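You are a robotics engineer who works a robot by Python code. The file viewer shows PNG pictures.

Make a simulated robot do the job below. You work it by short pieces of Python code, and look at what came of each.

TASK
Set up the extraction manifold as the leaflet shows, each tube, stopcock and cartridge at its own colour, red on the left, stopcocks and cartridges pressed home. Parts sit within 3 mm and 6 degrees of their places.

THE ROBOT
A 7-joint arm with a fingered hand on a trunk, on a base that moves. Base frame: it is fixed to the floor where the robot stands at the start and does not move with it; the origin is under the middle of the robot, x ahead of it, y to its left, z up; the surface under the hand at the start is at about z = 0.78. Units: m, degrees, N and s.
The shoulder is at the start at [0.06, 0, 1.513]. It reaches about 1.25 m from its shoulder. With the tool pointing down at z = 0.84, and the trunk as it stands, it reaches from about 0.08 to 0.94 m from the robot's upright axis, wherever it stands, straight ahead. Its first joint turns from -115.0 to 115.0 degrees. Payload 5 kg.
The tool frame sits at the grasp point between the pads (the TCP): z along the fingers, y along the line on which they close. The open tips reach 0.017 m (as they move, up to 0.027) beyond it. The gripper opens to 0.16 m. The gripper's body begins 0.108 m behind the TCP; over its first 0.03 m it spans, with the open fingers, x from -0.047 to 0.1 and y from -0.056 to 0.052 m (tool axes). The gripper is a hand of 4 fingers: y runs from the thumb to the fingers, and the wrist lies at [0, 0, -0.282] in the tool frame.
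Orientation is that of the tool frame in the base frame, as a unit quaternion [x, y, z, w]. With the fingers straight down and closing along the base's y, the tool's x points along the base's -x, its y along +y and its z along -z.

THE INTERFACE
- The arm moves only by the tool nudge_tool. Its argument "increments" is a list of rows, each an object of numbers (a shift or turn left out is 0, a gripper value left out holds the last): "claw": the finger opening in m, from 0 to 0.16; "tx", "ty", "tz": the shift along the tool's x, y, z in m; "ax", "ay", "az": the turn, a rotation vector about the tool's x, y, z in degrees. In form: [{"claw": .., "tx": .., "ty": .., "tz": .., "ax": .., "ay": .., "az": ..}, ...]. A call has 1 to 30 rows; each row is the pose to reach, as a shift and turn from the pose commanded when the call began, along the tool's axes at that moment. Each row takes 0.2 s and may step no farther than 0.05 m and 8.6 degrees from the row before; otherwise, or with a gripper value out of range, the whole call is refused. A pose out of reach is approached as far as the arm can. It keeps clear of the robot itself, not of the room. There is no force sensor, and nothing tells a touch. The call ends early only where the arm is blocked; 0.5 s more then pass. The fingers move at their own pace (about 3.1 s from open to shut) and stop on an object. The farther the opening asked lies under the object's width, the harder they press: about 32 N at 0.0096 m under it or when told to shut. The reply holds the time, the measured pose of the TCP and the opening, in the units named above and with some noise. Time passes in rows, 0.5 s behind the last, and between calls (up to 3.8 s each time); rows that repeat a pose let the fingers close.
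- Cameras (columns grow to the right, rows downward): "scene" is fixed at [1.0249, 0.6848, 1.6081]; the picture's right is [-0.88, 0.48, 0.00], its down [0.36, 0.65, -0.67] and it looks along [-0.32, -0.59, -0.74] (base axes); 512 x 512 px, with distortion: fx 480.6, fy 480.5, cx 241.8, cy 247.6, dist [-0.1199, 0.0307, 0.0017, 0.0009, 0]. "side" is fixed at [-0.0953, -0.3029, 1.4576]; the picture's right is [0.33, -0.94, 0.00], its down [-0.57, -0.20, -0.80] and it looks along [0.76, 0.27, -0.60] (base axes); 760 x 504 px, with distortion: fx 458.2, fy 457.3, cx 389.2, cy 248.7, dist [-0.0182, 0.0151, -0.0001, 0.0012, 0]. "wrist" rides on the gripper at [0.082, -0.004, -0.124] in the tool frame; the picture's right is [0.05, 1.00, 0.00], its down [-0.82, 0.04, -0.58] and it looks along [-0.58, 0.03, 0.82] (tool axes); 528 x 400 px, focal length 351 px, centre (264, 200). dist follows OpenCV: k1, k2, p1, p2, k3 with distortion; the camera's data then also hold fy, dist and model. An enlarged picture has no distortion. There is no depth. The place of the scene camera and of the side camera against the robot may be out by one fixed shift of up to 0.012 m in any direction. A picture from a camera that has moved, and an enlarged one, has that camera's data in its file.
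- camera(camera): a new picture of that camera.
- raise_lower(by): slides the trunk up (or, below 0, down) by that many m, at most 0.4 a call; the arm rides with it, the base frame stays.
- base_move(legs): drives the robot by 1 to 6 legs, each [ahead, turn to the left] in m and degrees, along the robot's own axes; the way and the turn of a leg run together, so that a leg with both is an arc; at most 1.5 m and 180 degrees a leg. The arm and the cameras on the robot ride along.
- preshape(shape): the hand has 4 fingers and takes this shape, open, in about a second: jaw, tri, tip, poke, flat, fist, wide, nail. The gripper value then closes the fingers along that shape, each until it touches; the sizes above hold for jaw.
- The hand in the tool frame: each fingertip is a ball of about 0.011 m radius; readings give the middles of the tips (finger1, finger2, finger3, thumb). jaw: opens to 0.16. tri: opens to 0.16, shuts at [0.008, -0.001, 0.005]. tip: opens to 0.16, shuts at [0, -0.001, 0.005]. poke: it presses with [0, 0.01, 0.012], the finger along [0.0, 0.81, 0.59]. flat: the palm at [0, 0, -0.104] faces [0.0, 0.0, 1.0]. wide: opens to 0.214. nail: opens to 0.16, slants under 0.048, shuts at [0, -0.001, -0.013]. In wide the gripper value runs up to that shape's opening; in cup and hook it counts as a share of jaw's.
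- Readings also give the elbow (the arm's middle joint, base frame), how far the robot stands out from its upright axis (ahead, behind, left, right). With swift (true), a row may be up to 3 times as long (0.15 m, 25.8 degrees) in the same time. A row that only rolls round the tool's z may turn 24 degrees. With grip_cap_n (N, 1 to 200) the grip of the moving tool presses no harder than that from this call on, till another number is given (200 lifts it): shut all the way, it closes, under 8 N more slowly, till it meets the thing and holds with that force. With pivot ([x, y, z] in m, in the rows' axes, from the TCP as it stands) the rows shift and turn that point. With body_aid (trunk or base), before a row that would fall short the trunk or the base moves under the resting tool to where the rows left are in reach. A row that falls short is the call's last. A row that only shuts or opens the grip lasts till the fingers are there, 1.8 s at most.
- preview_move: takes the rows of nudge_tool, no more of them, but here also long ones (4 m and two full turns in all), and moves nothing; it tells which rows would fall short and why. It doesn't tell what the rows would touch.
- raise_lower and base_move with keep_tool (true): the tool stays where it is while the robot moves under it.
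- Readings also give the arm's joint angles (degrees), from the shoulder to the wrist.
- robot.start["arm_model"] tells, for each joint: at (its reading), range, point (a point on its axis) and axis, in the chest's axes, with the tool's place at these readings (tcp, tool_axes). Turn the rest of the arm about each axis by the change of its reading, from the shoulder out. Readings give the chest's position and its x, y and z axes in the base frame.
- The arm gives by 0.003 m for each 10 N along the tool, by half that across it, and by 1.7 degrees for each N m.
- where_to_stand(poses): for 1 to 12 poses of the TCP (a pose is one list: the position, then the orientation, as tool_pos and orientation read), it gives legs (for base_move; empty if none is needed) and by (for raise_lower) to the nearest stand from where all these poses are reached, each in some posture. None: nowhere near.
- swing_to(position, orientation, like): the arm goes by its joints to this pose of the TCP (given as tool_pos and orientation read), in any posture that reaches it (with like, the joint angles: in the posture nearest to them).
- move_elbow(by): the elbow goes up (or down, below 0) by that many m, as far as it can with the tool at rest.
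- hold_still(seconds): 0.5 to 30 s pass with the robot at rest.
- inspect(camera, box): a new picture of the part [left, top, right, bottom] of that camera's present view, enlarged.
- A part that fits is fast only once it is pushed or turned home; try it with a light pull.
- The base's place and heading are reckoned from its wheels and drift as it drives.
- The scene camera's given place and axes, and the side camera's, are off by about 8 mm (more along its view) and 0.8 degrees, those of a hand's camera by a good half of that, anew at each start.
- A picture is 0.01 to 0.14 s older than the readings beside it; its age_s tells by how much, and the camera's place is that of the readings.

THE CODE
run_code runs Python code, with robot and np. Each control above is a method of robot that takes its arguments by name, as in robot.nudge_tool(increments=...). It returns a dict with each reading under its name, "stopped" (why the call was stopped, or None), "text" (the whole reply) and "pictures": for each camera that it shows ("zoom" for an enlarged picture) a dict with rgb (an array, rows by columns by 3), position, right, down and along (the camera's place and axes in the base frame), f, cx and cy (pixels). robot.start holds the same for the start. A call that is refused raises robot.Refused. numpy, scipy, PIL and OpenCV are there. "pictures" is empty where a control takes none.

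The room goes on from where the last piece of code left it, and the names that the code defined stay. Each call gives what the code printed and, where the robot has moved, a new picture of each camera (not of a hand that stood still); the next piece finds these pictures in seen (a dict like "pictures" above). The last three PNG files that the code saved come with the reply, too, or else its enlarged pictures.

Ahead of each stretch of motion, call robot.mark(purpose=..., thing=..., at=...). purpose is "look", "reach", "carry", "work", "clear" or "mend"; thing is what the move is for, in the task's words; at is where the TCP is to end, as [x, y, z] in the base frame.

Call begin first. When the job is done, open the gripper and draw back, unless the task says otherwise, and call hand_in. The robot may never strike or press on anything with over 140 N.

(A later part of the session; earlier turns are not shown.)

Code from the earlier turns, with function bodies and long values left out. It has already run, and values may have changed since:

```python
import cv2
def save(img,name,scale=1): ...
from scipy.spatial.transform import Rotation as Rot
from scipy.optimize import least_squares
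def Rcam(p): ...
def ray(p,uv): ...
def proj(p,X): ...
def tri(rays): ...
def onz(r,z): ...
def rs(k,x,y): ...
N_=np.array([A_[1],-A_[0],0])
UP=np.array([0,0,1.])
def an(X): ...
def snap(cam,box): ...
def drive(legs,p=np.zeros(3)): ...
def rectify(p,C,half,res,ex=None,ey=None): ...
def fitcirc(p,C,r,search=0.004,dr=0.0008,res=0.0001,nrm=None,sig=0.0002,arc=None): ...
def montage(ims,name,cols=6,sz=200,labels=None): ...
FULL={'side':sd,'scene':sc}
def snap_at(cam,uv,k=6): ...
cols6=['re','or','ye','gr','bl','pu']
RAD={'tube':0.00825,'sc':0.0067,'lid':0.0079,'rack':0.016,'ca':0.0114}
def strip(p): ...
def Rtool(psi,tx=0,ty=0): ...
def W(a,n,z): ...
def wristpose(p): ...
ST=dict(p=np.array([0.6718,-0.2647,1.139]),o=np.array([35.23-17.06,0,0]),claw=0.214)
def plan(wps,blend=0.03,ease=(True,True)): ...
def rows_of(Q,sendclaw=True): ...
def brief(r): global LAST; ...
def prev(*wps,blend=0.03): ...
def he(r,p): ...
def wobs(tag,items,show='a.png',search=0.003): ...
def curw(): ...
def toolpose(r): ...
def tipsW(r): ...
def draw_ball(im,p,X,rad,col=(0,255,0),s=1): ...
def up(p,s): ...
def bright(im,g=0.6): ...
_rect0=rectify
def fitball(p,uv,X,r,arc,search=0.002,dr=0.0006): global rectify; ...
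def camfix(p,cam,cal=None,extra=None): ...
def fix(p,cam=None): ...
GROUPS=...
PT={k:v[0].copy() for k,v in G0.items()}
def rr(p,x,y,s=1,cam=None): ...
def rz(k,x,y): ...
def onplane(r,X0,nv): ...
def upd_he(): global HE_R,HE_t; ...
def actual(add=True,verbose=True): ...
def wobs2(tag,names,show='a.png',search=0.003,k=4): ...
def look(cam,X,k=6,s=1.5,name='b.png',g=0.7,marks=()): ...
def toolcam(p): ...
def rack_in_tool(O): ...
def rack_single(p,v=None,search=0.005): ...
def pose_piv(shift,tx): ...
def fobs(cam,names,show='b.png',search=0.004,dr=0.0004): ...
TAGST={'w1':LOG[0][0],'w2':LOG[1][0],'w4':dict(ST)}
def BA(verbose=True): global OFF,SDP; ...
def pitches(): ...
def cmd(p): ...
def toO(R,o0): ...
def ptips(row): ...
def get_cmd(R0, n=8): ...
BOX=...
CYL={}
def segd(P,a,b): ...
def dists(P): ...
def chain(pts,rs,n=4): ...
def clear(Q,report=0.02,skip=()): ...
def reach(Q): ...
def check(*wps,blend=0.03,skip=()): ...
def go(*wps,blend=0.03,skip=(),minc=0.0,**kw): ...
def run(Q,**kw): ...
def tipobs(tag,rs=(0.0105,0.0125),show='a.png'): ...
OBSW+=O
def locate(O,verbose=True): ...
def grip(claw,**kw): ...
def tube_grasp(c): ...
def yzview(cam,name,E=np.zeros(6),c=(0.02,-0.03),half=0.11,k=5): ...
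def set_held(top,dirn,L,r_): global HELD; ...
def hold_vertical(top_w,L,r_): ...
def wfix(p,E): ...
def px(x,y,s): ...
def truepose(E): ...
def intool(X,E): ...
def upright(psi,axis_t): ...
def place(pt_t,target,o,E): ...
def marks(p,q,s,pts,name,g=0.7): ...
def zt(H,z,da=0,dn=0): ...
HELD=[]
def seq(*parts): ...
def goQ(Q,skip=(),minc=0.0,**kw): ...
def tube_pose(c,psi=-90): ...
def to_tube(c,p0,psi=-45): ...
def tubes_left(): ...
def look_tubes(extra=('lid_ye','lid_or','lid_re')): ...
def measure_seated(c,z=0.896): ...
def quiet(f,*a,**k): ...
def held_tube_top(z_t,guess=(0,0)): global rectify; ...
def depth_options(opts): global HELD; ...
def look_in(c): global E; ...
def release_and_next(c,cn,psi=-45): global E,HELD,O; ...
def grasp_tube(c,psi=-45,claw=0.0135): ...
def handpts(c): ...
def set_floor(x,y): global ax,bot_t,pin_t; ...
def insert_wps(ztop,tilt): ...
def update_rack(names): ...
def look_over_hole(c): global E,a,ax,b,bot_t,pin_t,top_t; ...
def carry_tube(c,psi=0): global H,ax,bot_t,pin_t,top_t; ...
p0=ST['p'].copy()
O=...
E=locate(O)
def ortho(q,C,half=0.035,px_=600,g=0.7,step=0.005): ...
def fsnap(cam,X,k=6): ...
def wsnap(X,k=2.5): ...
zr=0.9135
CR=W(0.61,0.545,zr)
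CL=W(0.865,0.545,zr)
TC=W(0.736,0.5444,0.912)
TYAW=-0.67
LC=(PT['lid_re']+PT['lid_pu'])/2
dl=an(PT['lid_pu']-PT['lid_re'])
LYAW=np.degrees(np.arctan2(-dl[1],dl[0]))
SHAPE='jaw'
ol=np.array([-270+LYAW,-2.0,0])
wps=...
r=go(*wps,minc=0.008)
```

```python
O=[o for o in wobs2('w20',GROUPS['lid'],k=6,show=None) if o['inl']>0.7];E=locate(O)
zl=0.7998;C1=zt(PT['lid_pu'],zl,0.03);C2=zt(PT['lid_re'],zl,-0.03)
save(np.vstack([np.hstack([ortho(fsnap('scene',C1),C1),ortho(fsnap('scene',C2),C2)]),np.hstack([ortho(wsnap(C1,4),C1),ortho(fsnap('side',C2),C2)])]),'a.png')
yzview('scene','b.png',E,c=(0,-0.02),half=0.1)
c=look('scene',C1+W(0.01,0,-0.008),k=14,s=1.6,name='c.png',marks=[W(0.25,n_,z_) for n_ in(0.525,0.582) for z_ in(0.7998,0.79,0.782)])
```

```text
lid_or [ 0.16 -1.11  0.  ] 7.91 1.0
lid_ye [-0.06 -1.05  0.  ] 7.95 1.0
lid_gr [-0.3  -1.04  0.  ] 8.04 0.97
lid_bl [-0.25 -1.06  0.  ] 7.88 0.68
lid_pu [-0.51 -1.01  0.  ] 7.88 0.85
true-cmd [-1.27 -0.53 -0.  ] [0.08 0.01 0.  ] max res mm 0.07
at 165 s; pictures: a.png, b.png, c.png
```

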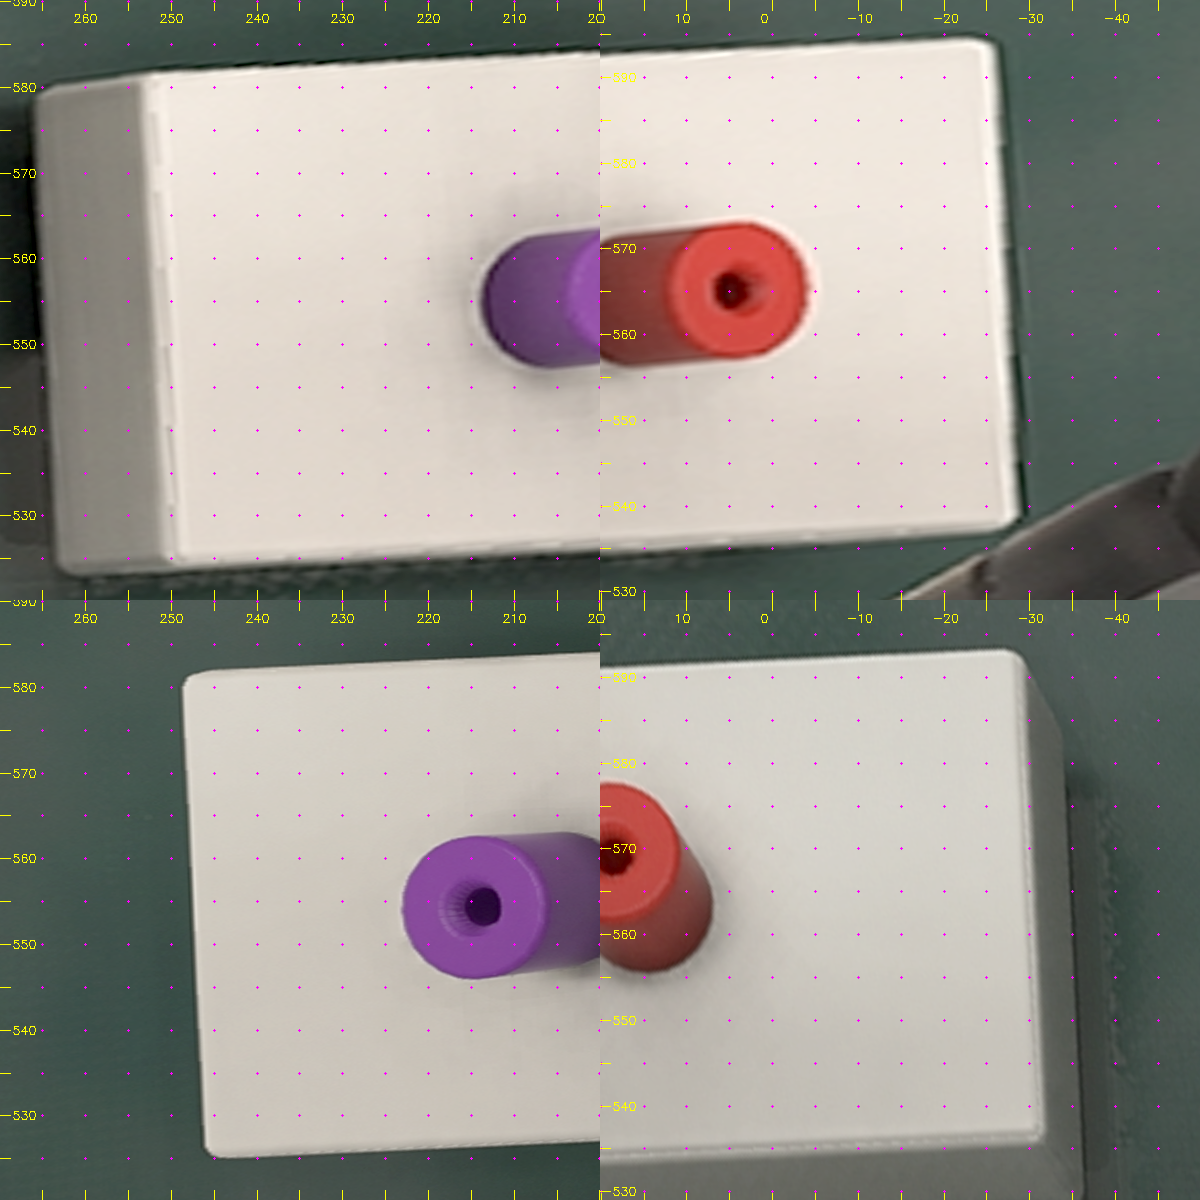

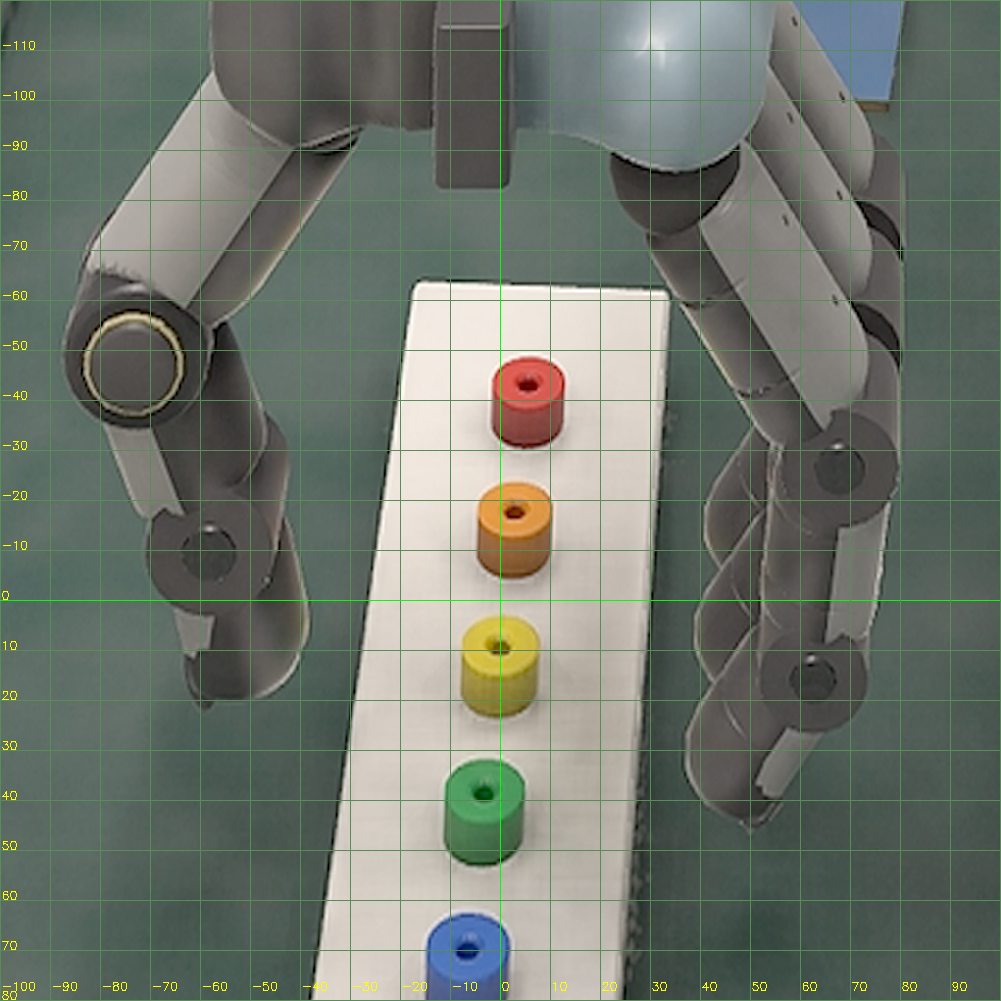

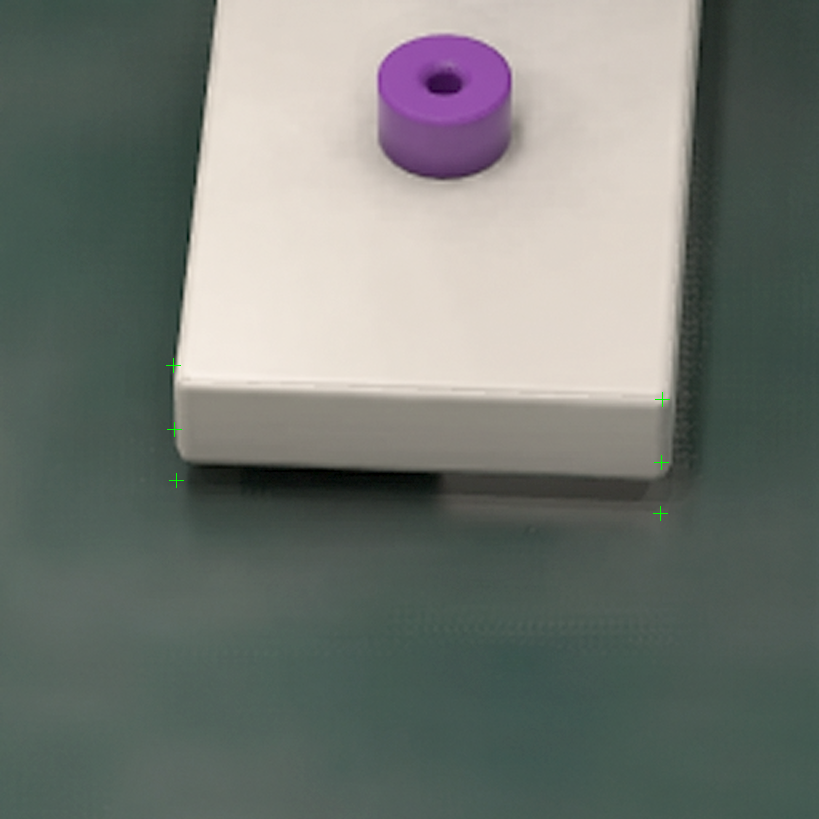

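```python
OBSW+=O;TAGST['w20']=dict(ST)
ol=np.array([-270+LYAW,-1.2,0]);Rl=Rtool(*ol)
g=zt(LC,0.7957)-Rl@np.array([0,-0.0003,0.0052])
BOX.pop('lid')
Q=plan([dict(p=g-E[:3],o=ol,claw=0.068,v=0.012)]);q=Q[-1].copy();q[6]=0.0
r=goQ(np.r_[Q,[q]],minc=0.0,skip=(),grip_cap_n=20) if False else None
print(clear(Q));r=run(np.r_[Q,[q]],grip_cap_n=20)
```

```text
{'table': (np.float64(1.9), 4, 36)}
t 167.4 stop None an [0.1121 0.5607 0.8014] err mm [0.8 0.8 0.5] rot err [ 0.03  0.15 -0.05] w 0.0537 J [57.6, 82.2, 7.1, 109.4, 36.7, -13.0, 103.0] chest z 1.515
  tips [[0.0301, 0.0362, 0.0058], [0.0003, 0.0372, 0.0058], [-0.0301, 0.0364, 0.0054], [0.0002, -0.0389, 0.0035]]
at 167 s; pictures: scene, wrist, side
```

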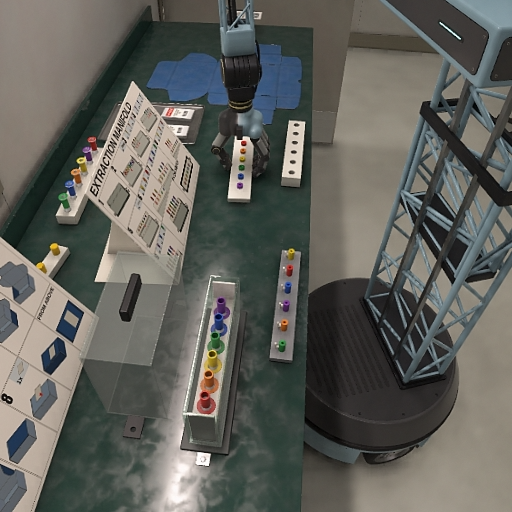

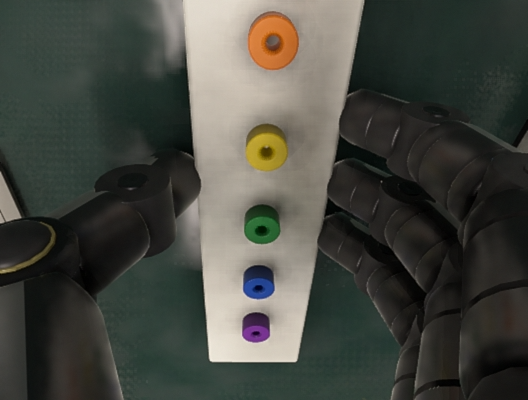

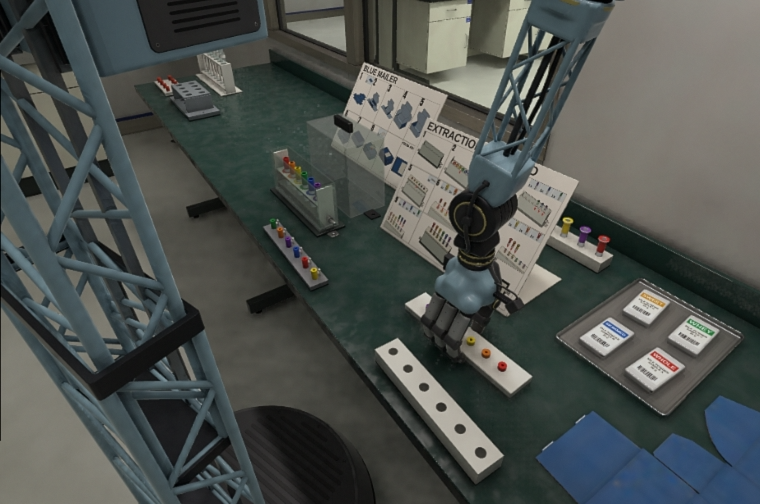

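```python
def fit_tool(C,r_,nrm=np.array([0,0,1.]),search=0.003,dr=0.0004,k=4,arc=None):
    global rectify
    uv=proj(toolcam(curw()),C)[0];dist=np.linalg.norm(C-HE_t);kk=min(k,400/(2.8*(r_+.002)/dist*351))
    p=snap_at('wrist',uv,k=kk);q=toolcam(p);ex=np.array([1.,0,0]);ex=ex-nrm*(ex@nrm);ex/=np.linalg.norm(ex);ey=np.cross(nrm,ex)
    rectify=lambda p,C,half,res,a=None,b=None:_rect0(p,C,half,res,ex,ey)
    try: f=fitcirc(q,C,r_,search=search,dr=dr,arc=arc)
    finally: rectify=_rect0
    f['ray']=ray(q,f['uv']);return f
def lid_in_tool(v):
    fs_=[(i,fit_tool(v[:3]+(2.5-i)*0.038*np.array([1,v[3],v[4]]),0.0079)) for i in range(1,6)]
    def res(v):
        d=np.array([1,v[3],v[4]]);d/=np.linalg.norm(d)
        return np.concatenate([np.cross(v[:3]+d*(2.5-i)*0.038-f['ray'][0],f['ray'][1]) for i,f in fs_])
    s=least_squares(res,v,x_scale=1e-3);print('lid',s.x,'res',np.abs(s.fun).max()*1e3,[round(f['inl'],2) for i,f in fs_]);return s.x
v0=lid_in_tool(np.array([0,0,-0.007,0,0]))
robot.mark(purpose='carry',thing='lid',at=zt(TC,0.926).tolist())
r=run(plan([dict(p=ST['p']+0.025*UP,v=0.009)]))
v1=lid_in_tool(v0)
yzview('scene','b.png',E,c=(0,-0.02),half=0.1)
```

```text
lid [ 0.0009  0.0001 -0.0064  0.0019  0.0022] res 0.03166930970072146 [np.float64(1.0), np.float64(1.0), np.float64(0.69), np.float64(0.79), np.float64(0.81)]
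t 168.7 stop None an [0.1109 0.5587 0.8257] err mm [-0.4 -1.2 -0.2] rot err [ 0.03  0.15 -0.05] w 0.0535 J [57.7, 79.3, 7.2, 112.2, 37.1, -13.0, 102.9] chest z 1.515
  tips [[0.0301, 0.0362, 0.0058], [0.0003, 0.0372, 0.0058], [-0.0301, 0.0364, 0.0054], [0.0002, -0.0389, 0.0035]]
lid [ 0.0009  0.0001 -0.0063  0.0017  0.0016] res 0.036139817499003524 [np.float64(1.0), np.float64(0.97), np.float64(0.76), np.float64(0.76), np.float64(0.81)]
at 169 s; pictures: scene, wrist, side, b.png
```

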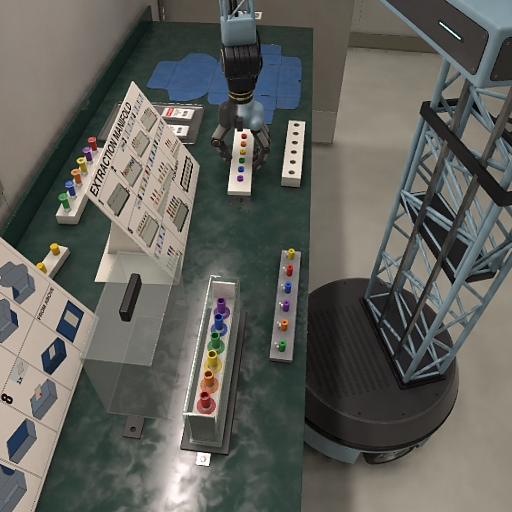

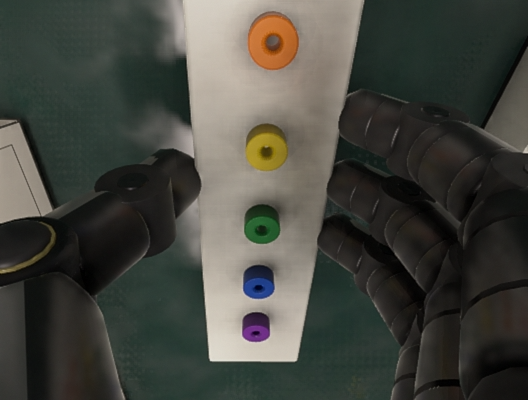

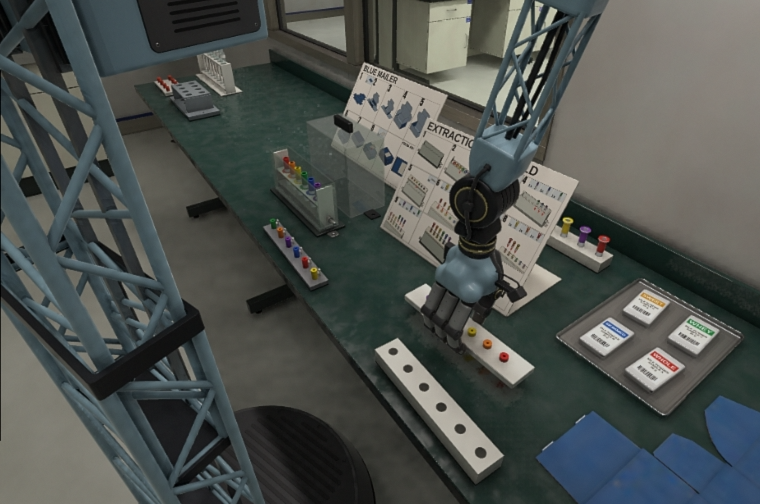

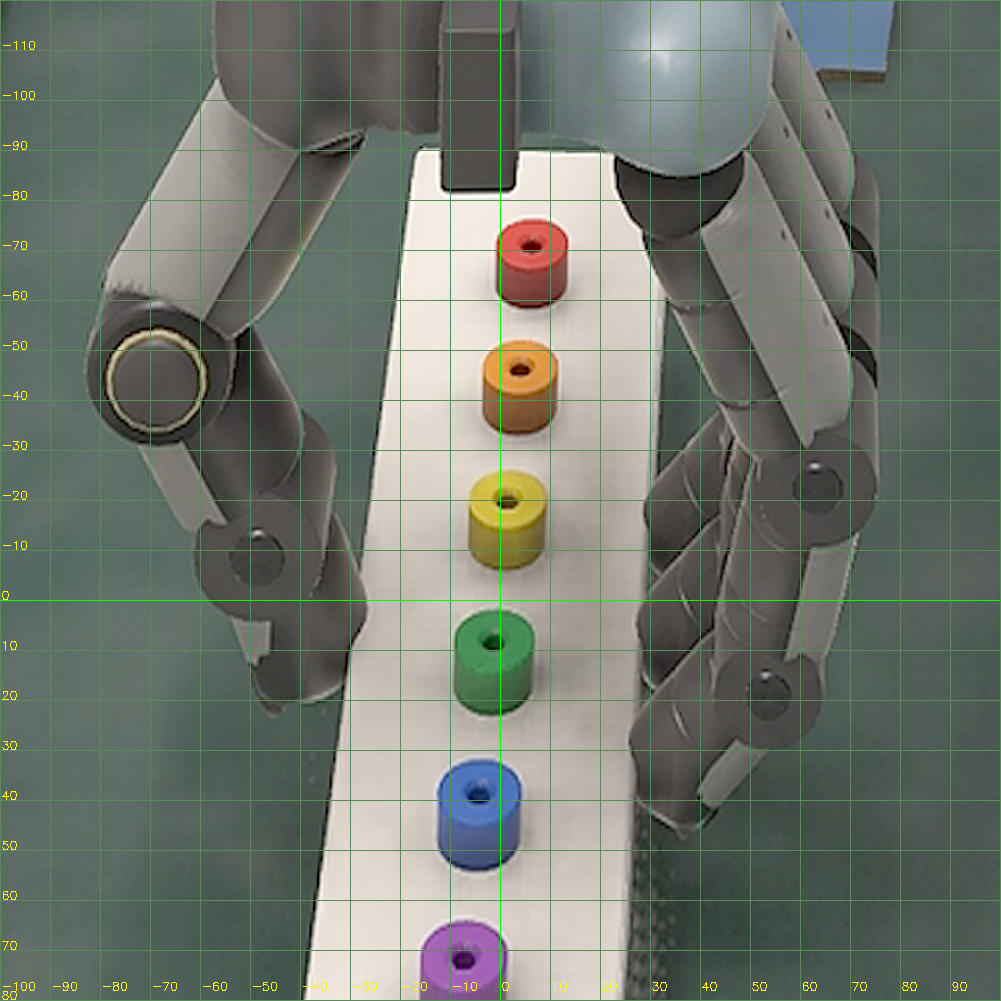

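```python
HELDW=0.0535
def handpts(c):
    S=[];held=c<0.0125;h=(HELDW if held else c)/2;k=max(0,1-h/0.08)
    sy=0.094 if held else min(0.123,0.1+c*0.45)
    u=(0.123-sy)/0.023
    for x in(-0.03,0,0.03):
        if x==0 or SHAPE=='jaw': S+=chain([(x,h+.0095,.006),(x,h+.009+.0235*k-.005*(1-k),-.011*k-.019*(1-k)),(x,.0505+min(h,.05)*.45,-.049),(x,.035,-.108)],[.0105,.0115,.0125,.013])
        else: S+=chain([(x,sy,-.012+u*.0152),(x,.105-.017*u,-.033+.015*u),(x,.08-.012*u,-.06+.007*u),(x,.036,-.108)],[.0105,.0115,.0125,.013])
    S+=chain([(0,-h-.0125,.0035),(0,-h-.0125-.0135*k,-.0175),(0,-.054-min(h,.06)*.53,-.054),(0,-.038,-.108)],[.0125,.014,.016,.016])
    for x in(-.025,.025):
        for y in(-.03,.03): S+=[[x,y,-.13,.028]]
    S+=[[.085,0,-.125,.022],[0,0,-.2,.05],[0,0,-.282,.062]]
    return np.array(S+list(HELD))
HELD=[np.array([x,y,0.0107,0.009]) for x in np.linspace(-0.131,0.131,9) for y in(-0.02,0.02)]
BOX['cover']=([0.615,0.6195,0.78],[0.835,0.733,0.984])
lid_t=v1[:3]+[0,0,0.021]   # middle of the slab's underside, tool frame
ot=np.array([-90+TYAW+np.degrees(v1[3]),-5.0,np.degrees(v1[4])])
print('lid axis in world',an(Rtool(*ot)@np.array([1,v1[3],v1[4]])),'tank slope 0.0117')
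tgt=place(lid_t,TC+W(0,-0.0005,0.0105),ot,np.zeros(6));print(an(tgt))
wps=[dict(p=W(0.15,0.53,0.875),o=[-255,-1.2,0],v=0.03,b=0.04),dict(p=W(0.40,0.49,0.95),o=[-150,-2,0],v=0.04,b=0.08),dict(p=W(0.62,0.50,0.958),o=[-97,-4,0],v=0.035,b=0.05),dict(p=tgt+W(0,-0.008,0.016),o=ot,v=0.03,b=0.012),dict(p=tgt,v=0.01)]
r=go(*wps,minc=0.002)
```

```text
lid axis in world [0.9999 0.0118 0.0002] tank slope 0.0117
[0.7351 0.5425 0.9372]
28 rows; every row is in reach ; {'cover': (np.float64(7.6), 28, 32), 'tank': (np.float64(3.1), 28, 55)}
t 175.3 stop None an [0.7352 0.5431 0.9388] err mm [0.  0.6 1.6] rot err [-0.03  0.17  0.02] w 0.0536 J [-33.5, 65.8, -3.2, 114.8, 10.5, -4.1, 40.5] chest z 1.5148
  tips [[0.0301, 0.0362, 0.0058], [0.0003, 0.0372, 0.0058], [-0.0301, 0.0364, 0.0054], [0.0002, -0.0389, 0.0035]]
at 175 s; pictures: scene, wrist, side
```

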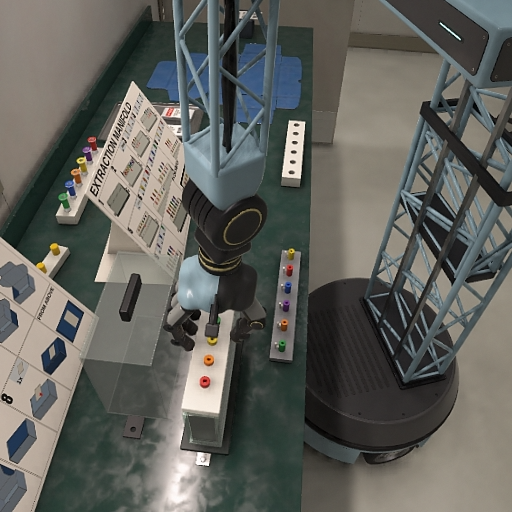

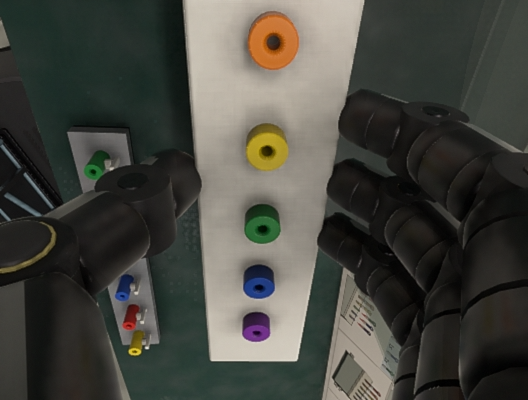

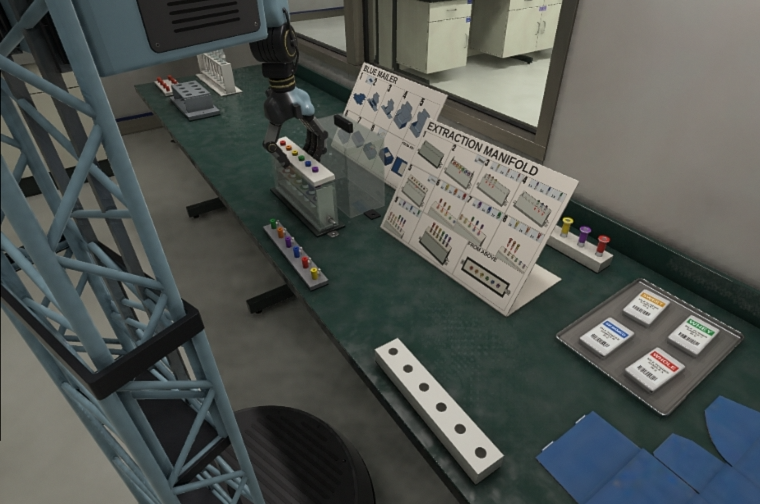

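```python
v2=lid_in_tool(v1)
O=[o for o in quiet(wobs2,'x',['sc_gr','sc_bl','sc_re','sc_ye'],k=6,show=None) if o['inl']>0.7];print(len(O));E=locate(O)
t,R=truepose(E)
for i,c in enumerate(cols6): PT['lid1_'+c]=t+R@(v2[:3]+(2.5-i)*0.038*np.array([1,v2[3],v2[4]]))
Oa=fobs('scene',['lid1_re','lid1_or'],None,search=0.003);Ob=fobs('side',['lid1_'+c for c in cols6],'c.png',search=0.003)
for oa,ob in zip(Oa,Ob):
    X,e=tri([ray(fix(o['p'],o['cam']),o['uv']) for o in(oa,ob)]);print(oa['name'],np.round(an(X-PT[oa['name']])*1e3,2),e[0]*2e3)
print('underside middle - tank middle',an(t+R@(v2[:3]+[0,0,0.021])-TC)*1e3,'axis',an(R@np.array([1,v2[3],v2[4]])))
a=look('scene',W(0.865,0.545,0.915),k=8,s=1.6,name='a.png');b=look('side',W(0.62,0.54,0.915),k=12,s=1.5,name='b.png',g=0.6)
```

```text
lid [ 0.0011  0.0002 -0.0066  0.0015 -0.0022] res 0.09614031234590759 [np.float64(1.0), np.float64(1.0), np.float64(0.72), np.float64(0.88), np.float64(0.79)]
4
true-cmd [-0.04 -0.29 -0.41] [-0.06  0.14  0.1 ] max res mm 0.14
scene lid1_re [-0.39  0.27  0.  ] 8.01 0.74
scene lid1_or [-0.3   0.22  0.  ] 8.06 0.97
side lid1_re [2.12 1.16 0.  ] 8.08 0.33
side lid1_or [1.77 0.83 0.  ] 8.04 0.46
side lid1_ye [1.02 0.65 0.  ] 8.08 0.5
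side lid1_gr [1.47 0.91 0.  ] 7.96 0.39
side lid1_bl [1.06 0.83 0.  ] 7.97 0.42
side lid1_pu [1.1 0.8 0. ] 8.08 0.46
lid1_re [0.03 0.23 0.93] 0.1910064517457111
lid1_or [0.11 0.13 0.77] 0.04094853654826182
underside middle - tank middle [ 0.2023 -0.7337 10.3902] axis [0.9999 0.0096 0.0064]
at 175 s; pictures: c.png, a.png, b.png
```

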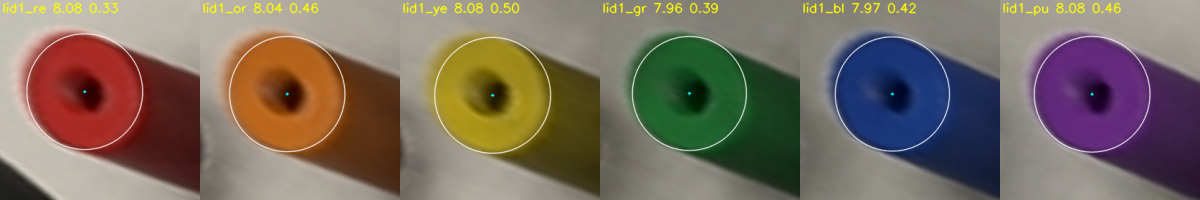

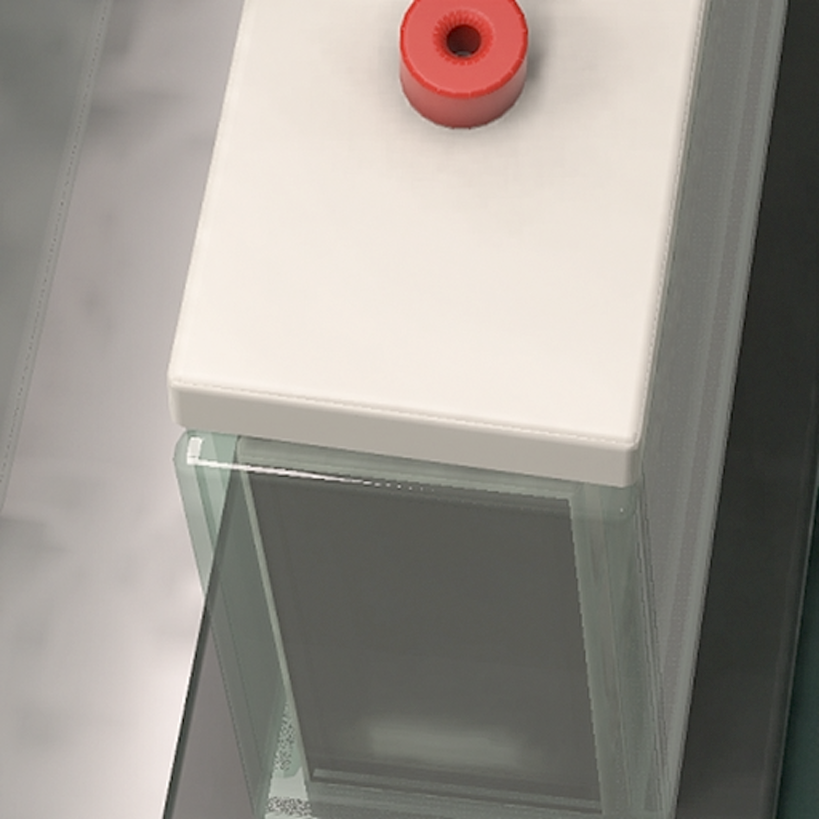

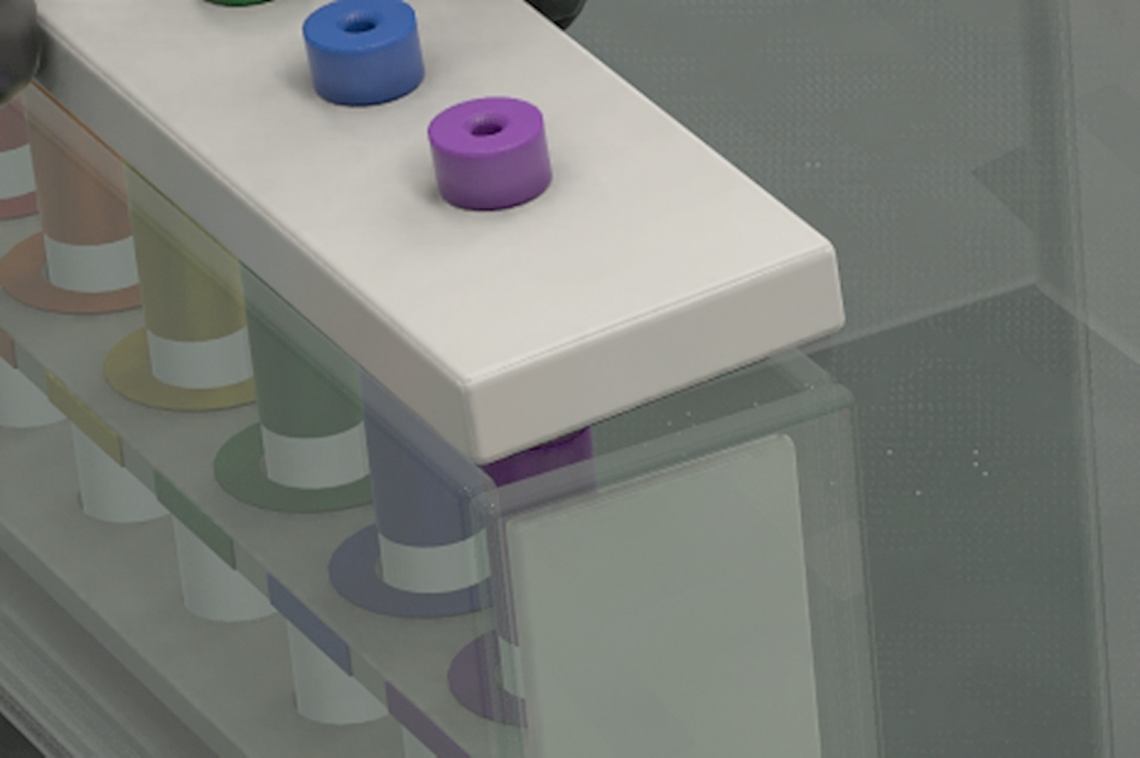

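```python
HELD=[]
o1=ST['o']+[-0.1,0.5,0]
for sgn in(1,-1):
    o_=o1+[0,0,sgn*0.33]
    if abs(an(Rot.from_rotvec(E[3:]).as_matrix()@Rtool(*o_)@np.array([1,v2[3],v2[4]]))[2])<0.002: o1=o_;break
print(o1)
lid_t=v2[:3]+[0,0,0.021]
tg=lambda h:place(lid_t,TC+W(0,-0.0003,h-0.0007),o1,E)
r=go(dict(p=tg(0.0075),o=o1,v=0.003,b=0),dict(p=tg(0.0),v=0.003),minc=-0.02)
v3=lid_in_tool(v2)
a=look('scene',W(0.865,0.545,0.915),k=8,s=1.6,name='a.png');b=look('side',W(0.62,0.54,0.915),k=12,s=1.5,name='b.png',g=0.6)
c=look('scene',W(0.76,0.61,0.975),k=8,s=1.6,name='c.png')
```

```text
[-90.6715  -4.5     -0.2411]
5 rows; every row is in reach ; {'cover': (np.float64(5.1), 3, 32), 'tank': (np.float64(-0.5), 5, 36)}
t 176.4 stop None an [0.7353 0.5433 0.9288] err mm [0.3 0.3 2.7] rot err [0.09 0.04 0.21] w 0.0536 J [-33.4, 66.8, -3.2, 113.5, 10.6, -2.9, 40.3] chest z 1.515
  tips [[0.0301, 0.0362, 0.0058], [0.0003, 0.0372, 0.0058], [-0.0301, 0.0364, 0.0054], [0.0002, -0.0382, 0.0031]]
lid [ 0.001   0.0007 -0.0072  0.002  -0.0028] res 0.09933060936809235 [np.float64(1.0), np.float64(1.0), np.float64(0.74), np.float64(0.78), np.float64(0.67)]
at 176 s; pictures: scene, wrist, side, a.png, b.png, c.png
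```

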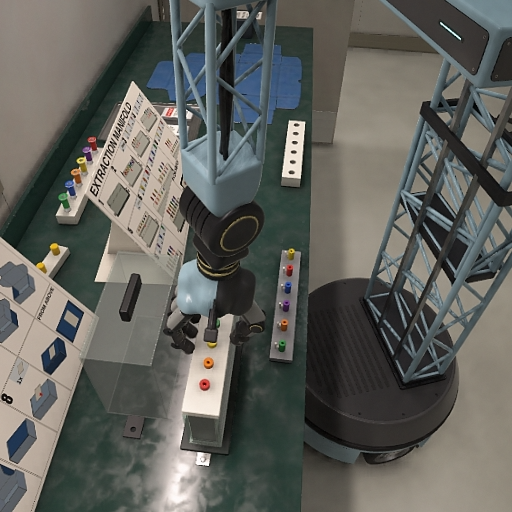

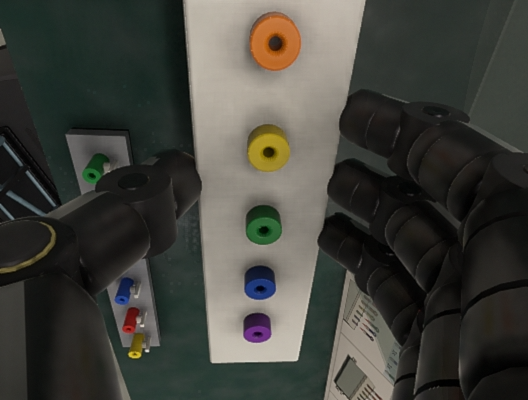

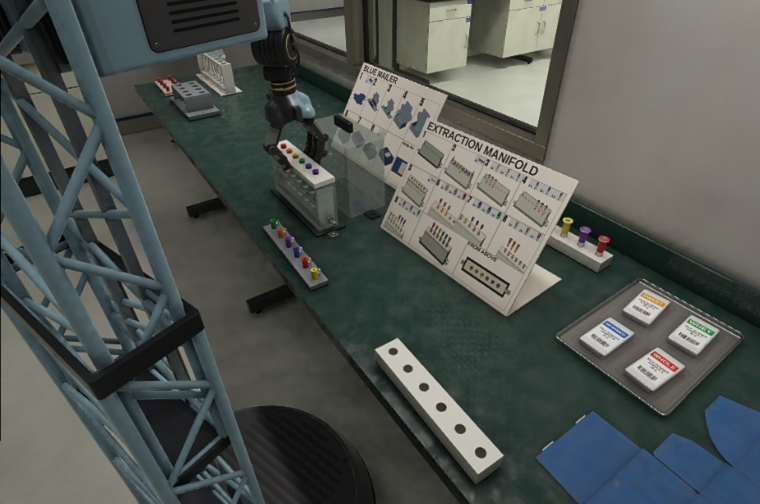

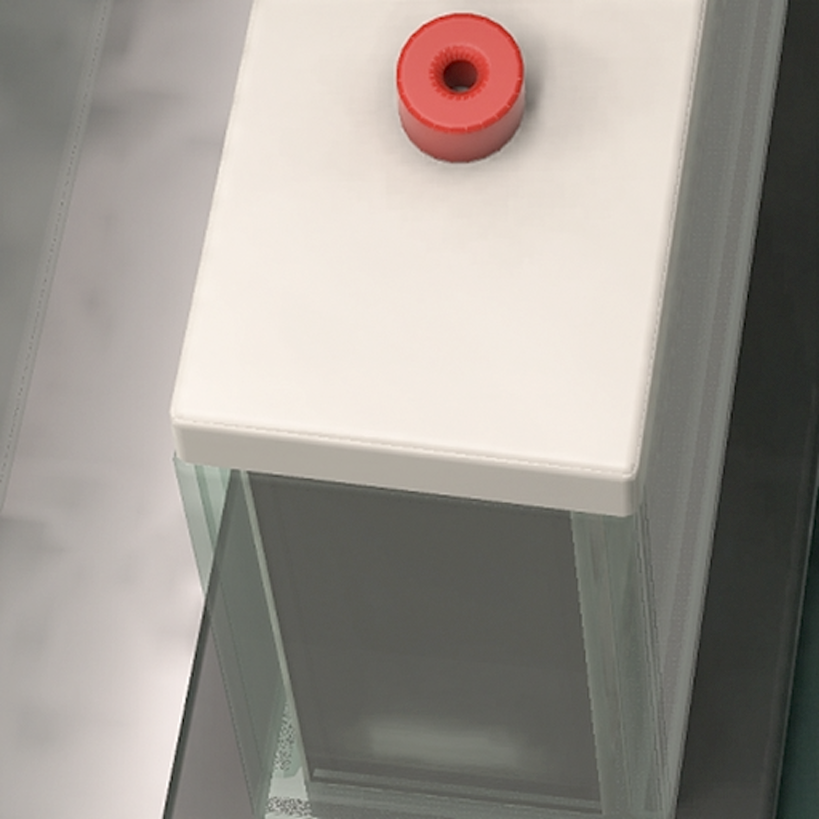

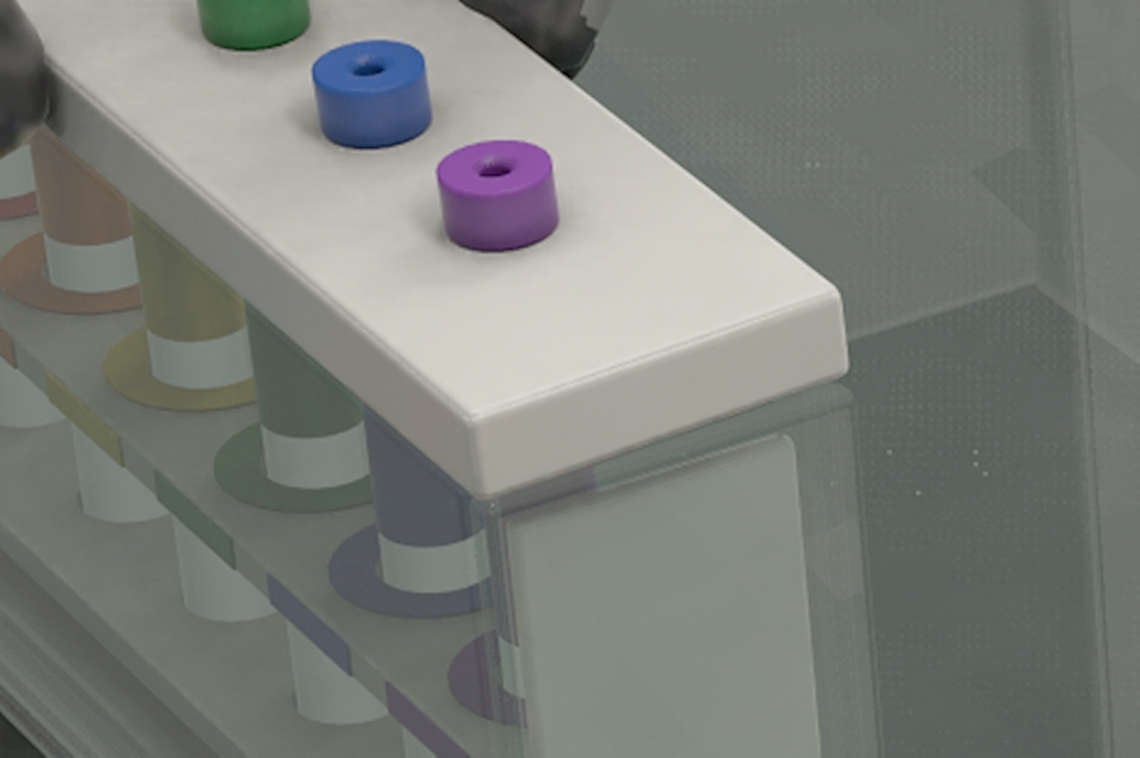

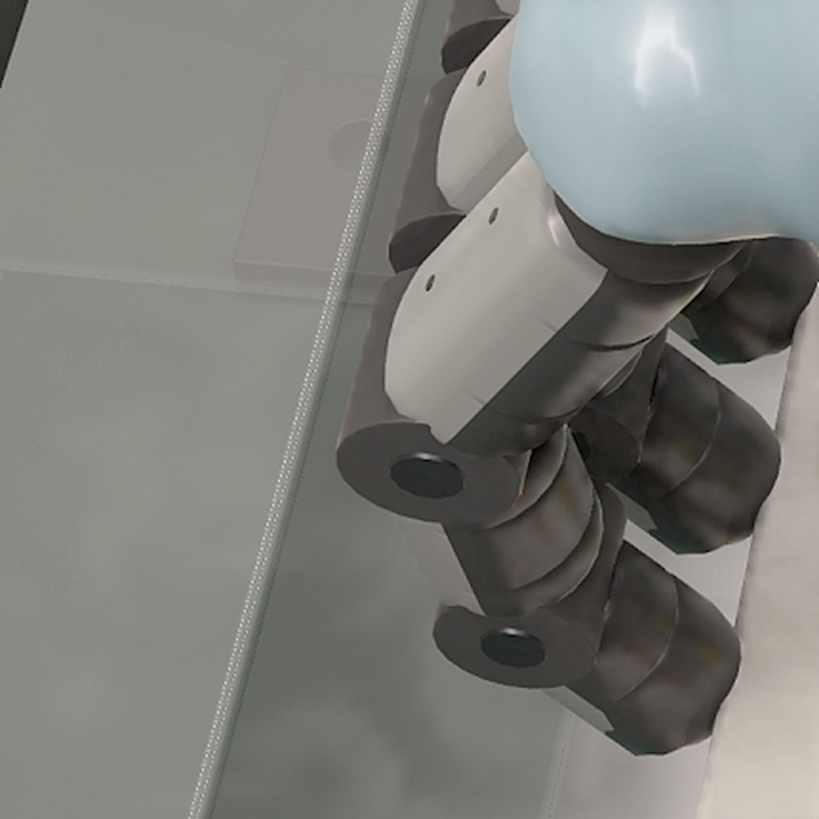

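```python
robot.mark(purpose='clear',thing='lid',at=W(0.56,0.47,0.965).tolist())
p0=ST['p'].copy();o0=ST['o'].copy()
run([np.r_[p0,o0,0.0625]])
BOX['tank']=([0.5965,0.5155,0.78],[0.8755,0.5735,0.924])
for i,c in enumerate(cols6): CYL['port_'+c]=(an(TC+W(-(i-2.5)*0.038,-(i-2.5)*0.038*0.0117,0.021)),0.008,0.009)
Q=plan([dict(p=p0+W(0,-0.0008,0.018),v=0.01,b=0.004),dict(p=p0+W(-0.01,-0.02,0.04),v=0.02,b=0.015),dict(p=W(0.56,0.47,0.965),o=[-125,-4,0],claw=0.09)])
goQ(Q,skip=('tank',),minc=0.002)
robot.mark(purpose='reach',thing='red stopcock',at=PT['sc_re'].tolist())
r=robot.preshape(shape='tip');SHAPE='tip';ST['claw']=0.16;brief(r)
```

```text
t 177.8 stop None an [0.7354 0.5435 0.9259] err mm [ 0.4  0.4 -0.2] rot err [-0.06  0.09  0.11] w 0.062 J [-33.7, 67.2, -3.4, 113.4, 10.7, -3.3, 40.4] chest z 1.5153
  tips [[0.0302, 0.0418, 0.0065], [0.0, 0.041, 0.007], [-0.0302, 0.0417, 0.0065], [0.0, -0.0425, 0.0034]]
9 rows; every row is in reach ; {'cover': (3.1, 1.0, 32.0), 'port_ye': (18.3, 4.0, 24.0), 'port_gr': (19.4, 4.0, 12.0), 'port_bl': (19.6, 5.0, 0.0), 'port_pu': (19.5, 7.0, 24.0)}
t 180.1 stop None an [0.5596 0.4699 0.968 ] err mm [-0.4 -0.1  3. ] rot err [-0.05 -0.05  0.17] w 0.0881 J [-17.5, 63.5, 2.9, 136.2, 17.7, -22.0, 55.2] chest z 1.5112
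  tips [[0.03, 0.0544, 0.0057], [-0.0003, 0.0552, 0.0061], [-0.0298, 0.0547, 0.0063], [-0.0001, -0.0571, 0.0038]]
t 181.0 stop None an [0.5596 0.4702 0.968 ] err mm [-0.4  0.2  3. ] rot err [ 0.04 -0.14  0.28] w 0.159 J [-17.6, 63.5, 2.9, 136.1, 17.8, -21.8, 55.2] chest z 1.5112
  tips [[0.0298, 0.1199, -0.0108], [0.0004, 0.0902, 0.0071], [-0.0299, 0.1191, -0.0109], [-0.0003, -0.089, 0.0051]]
at 181 s; pictures: scene, wrist, side
```

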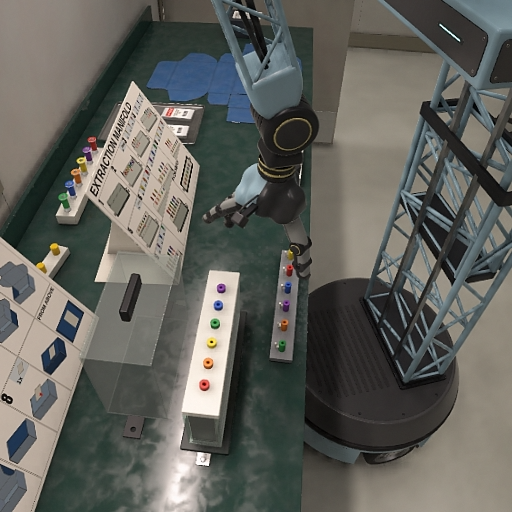

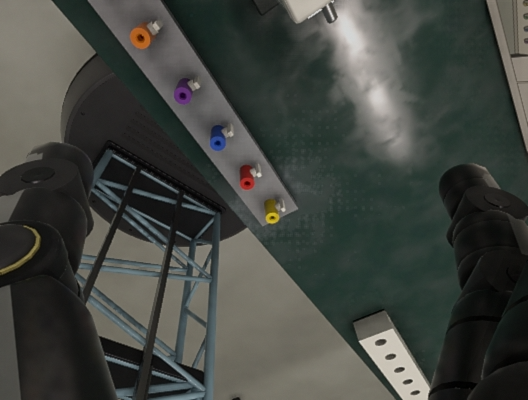

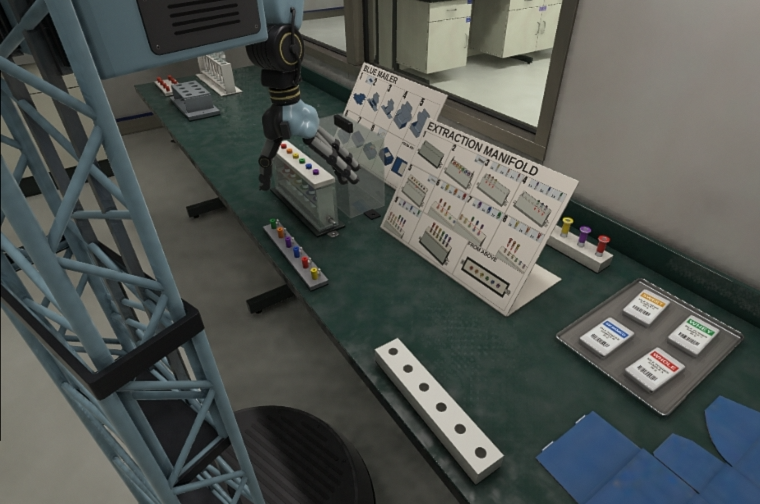

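```python
RAD['port']=0.0079
for i,c in enumerate(cols6): PT['port_'+c]=TC+W(-(i-2.5)*0.038,-(i-2.5)*0.038*0.0117,0.021)
GROUPS['port']=['port_'+c for c in cols6]
Oa=quiet(fobs,'scene',GROUPS['port'],'c.png',search=0.003);Ob=quiet(fobs,'side',GROUPS['port'],None,search=0.003)
for oa,ob in zip(Oa,Ob):
    X,e=tri([ray(fix(o['p'],o['cam']),o['uv']) for o in(oa,ob)]);print(oa['name'],an(X),np.round(an(X-PT[oa['name']])*1e3,2),round(e[0]*2e3,2),round(oa['inl'],2),round(ob['inl'],2))
O=[o for o in quiet(wobs2,'w21',GROUPS['sc'],k=6,show=None) if o['inl']>0.7];print(len(O));E=locate(O)
a=look('scene',W(0.865,0.545,0.915),k=9,s=1.2,name=None);b=look('side',W(0.62,0.54,0.915),k=14,s=1.2,name=None)
save(np.hstack([bright(up(a,1.2),.7)[:600],bright(up(b,1.2),.6)[:600,150:800]]),'a.png')
def vplane(q,C,ex,half=0.02,px_=600,g=0.7):
    "picture on the upright plane through C along ex, grid 2 mm"
    res=2*half/px_;im,ok,_,_=rectify(q,C,half,res,ex,-UP);im=bright(im,g)[:px_,:px_].copy()
    for v in np.arange(-int(half*500),int(half*500)+1)*0.002:
        u=int(round((v+half)/res))
        if round(v*1e3)%4==0: cv2.putText(im,'%d'%round(v*1e3),(u-8,12),0,0.38,(255,255,0));cv2.putText(im,'%d'%round(-v*1e3),(2,u+4),0,0.38,(255,255,0))
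        for w_ in np.arange(-int(half*500),int(half*500)+1)*0.002: cv2.circle(im,(u,int(round((w_+half)/res))),1,(255,0,255),-1)
    return im
C=PT['sc_bl']-0.012*UP
save(np.hstack([vplane(fsnap('side',C,12),C,N_),vplane(fsnap('scene',C,12),C,N_)]),'b.png')
```

```text
port_re [0.8307 0.5444 0.9329] [-0.33 -1.16 -0.12] 0.81 0.79 0.29
port_or [0.7922 0.5439 0.9329] [-0.77 -1.13 -0.1 ] 1.2 0.75 0.29
port_ye [0.7542 0.5436 0.9328] [-0.84 -1.05 -0.19] 1.06 0.68 0.26
port_gr [0.7159 0.5432 0.9328] [-1.07 -0.98 -0.19] 1.35 0.79 0.19
port_bl [0.6778 0.5428 0.9327] [-1.17 -0.89 -0.28] 1.29 0.79 0.29
port_pu [0.6399 0.5425 0.933 ] [-1.15 -0.79  0.  ] 1.39 0.81 0.24
5
true-cmd [-0.82  0.12  1.73] [-0.02 -0.08  0.22] max res mm 0.07
at 181 s; pictures: c.png, a.png, b.png
```

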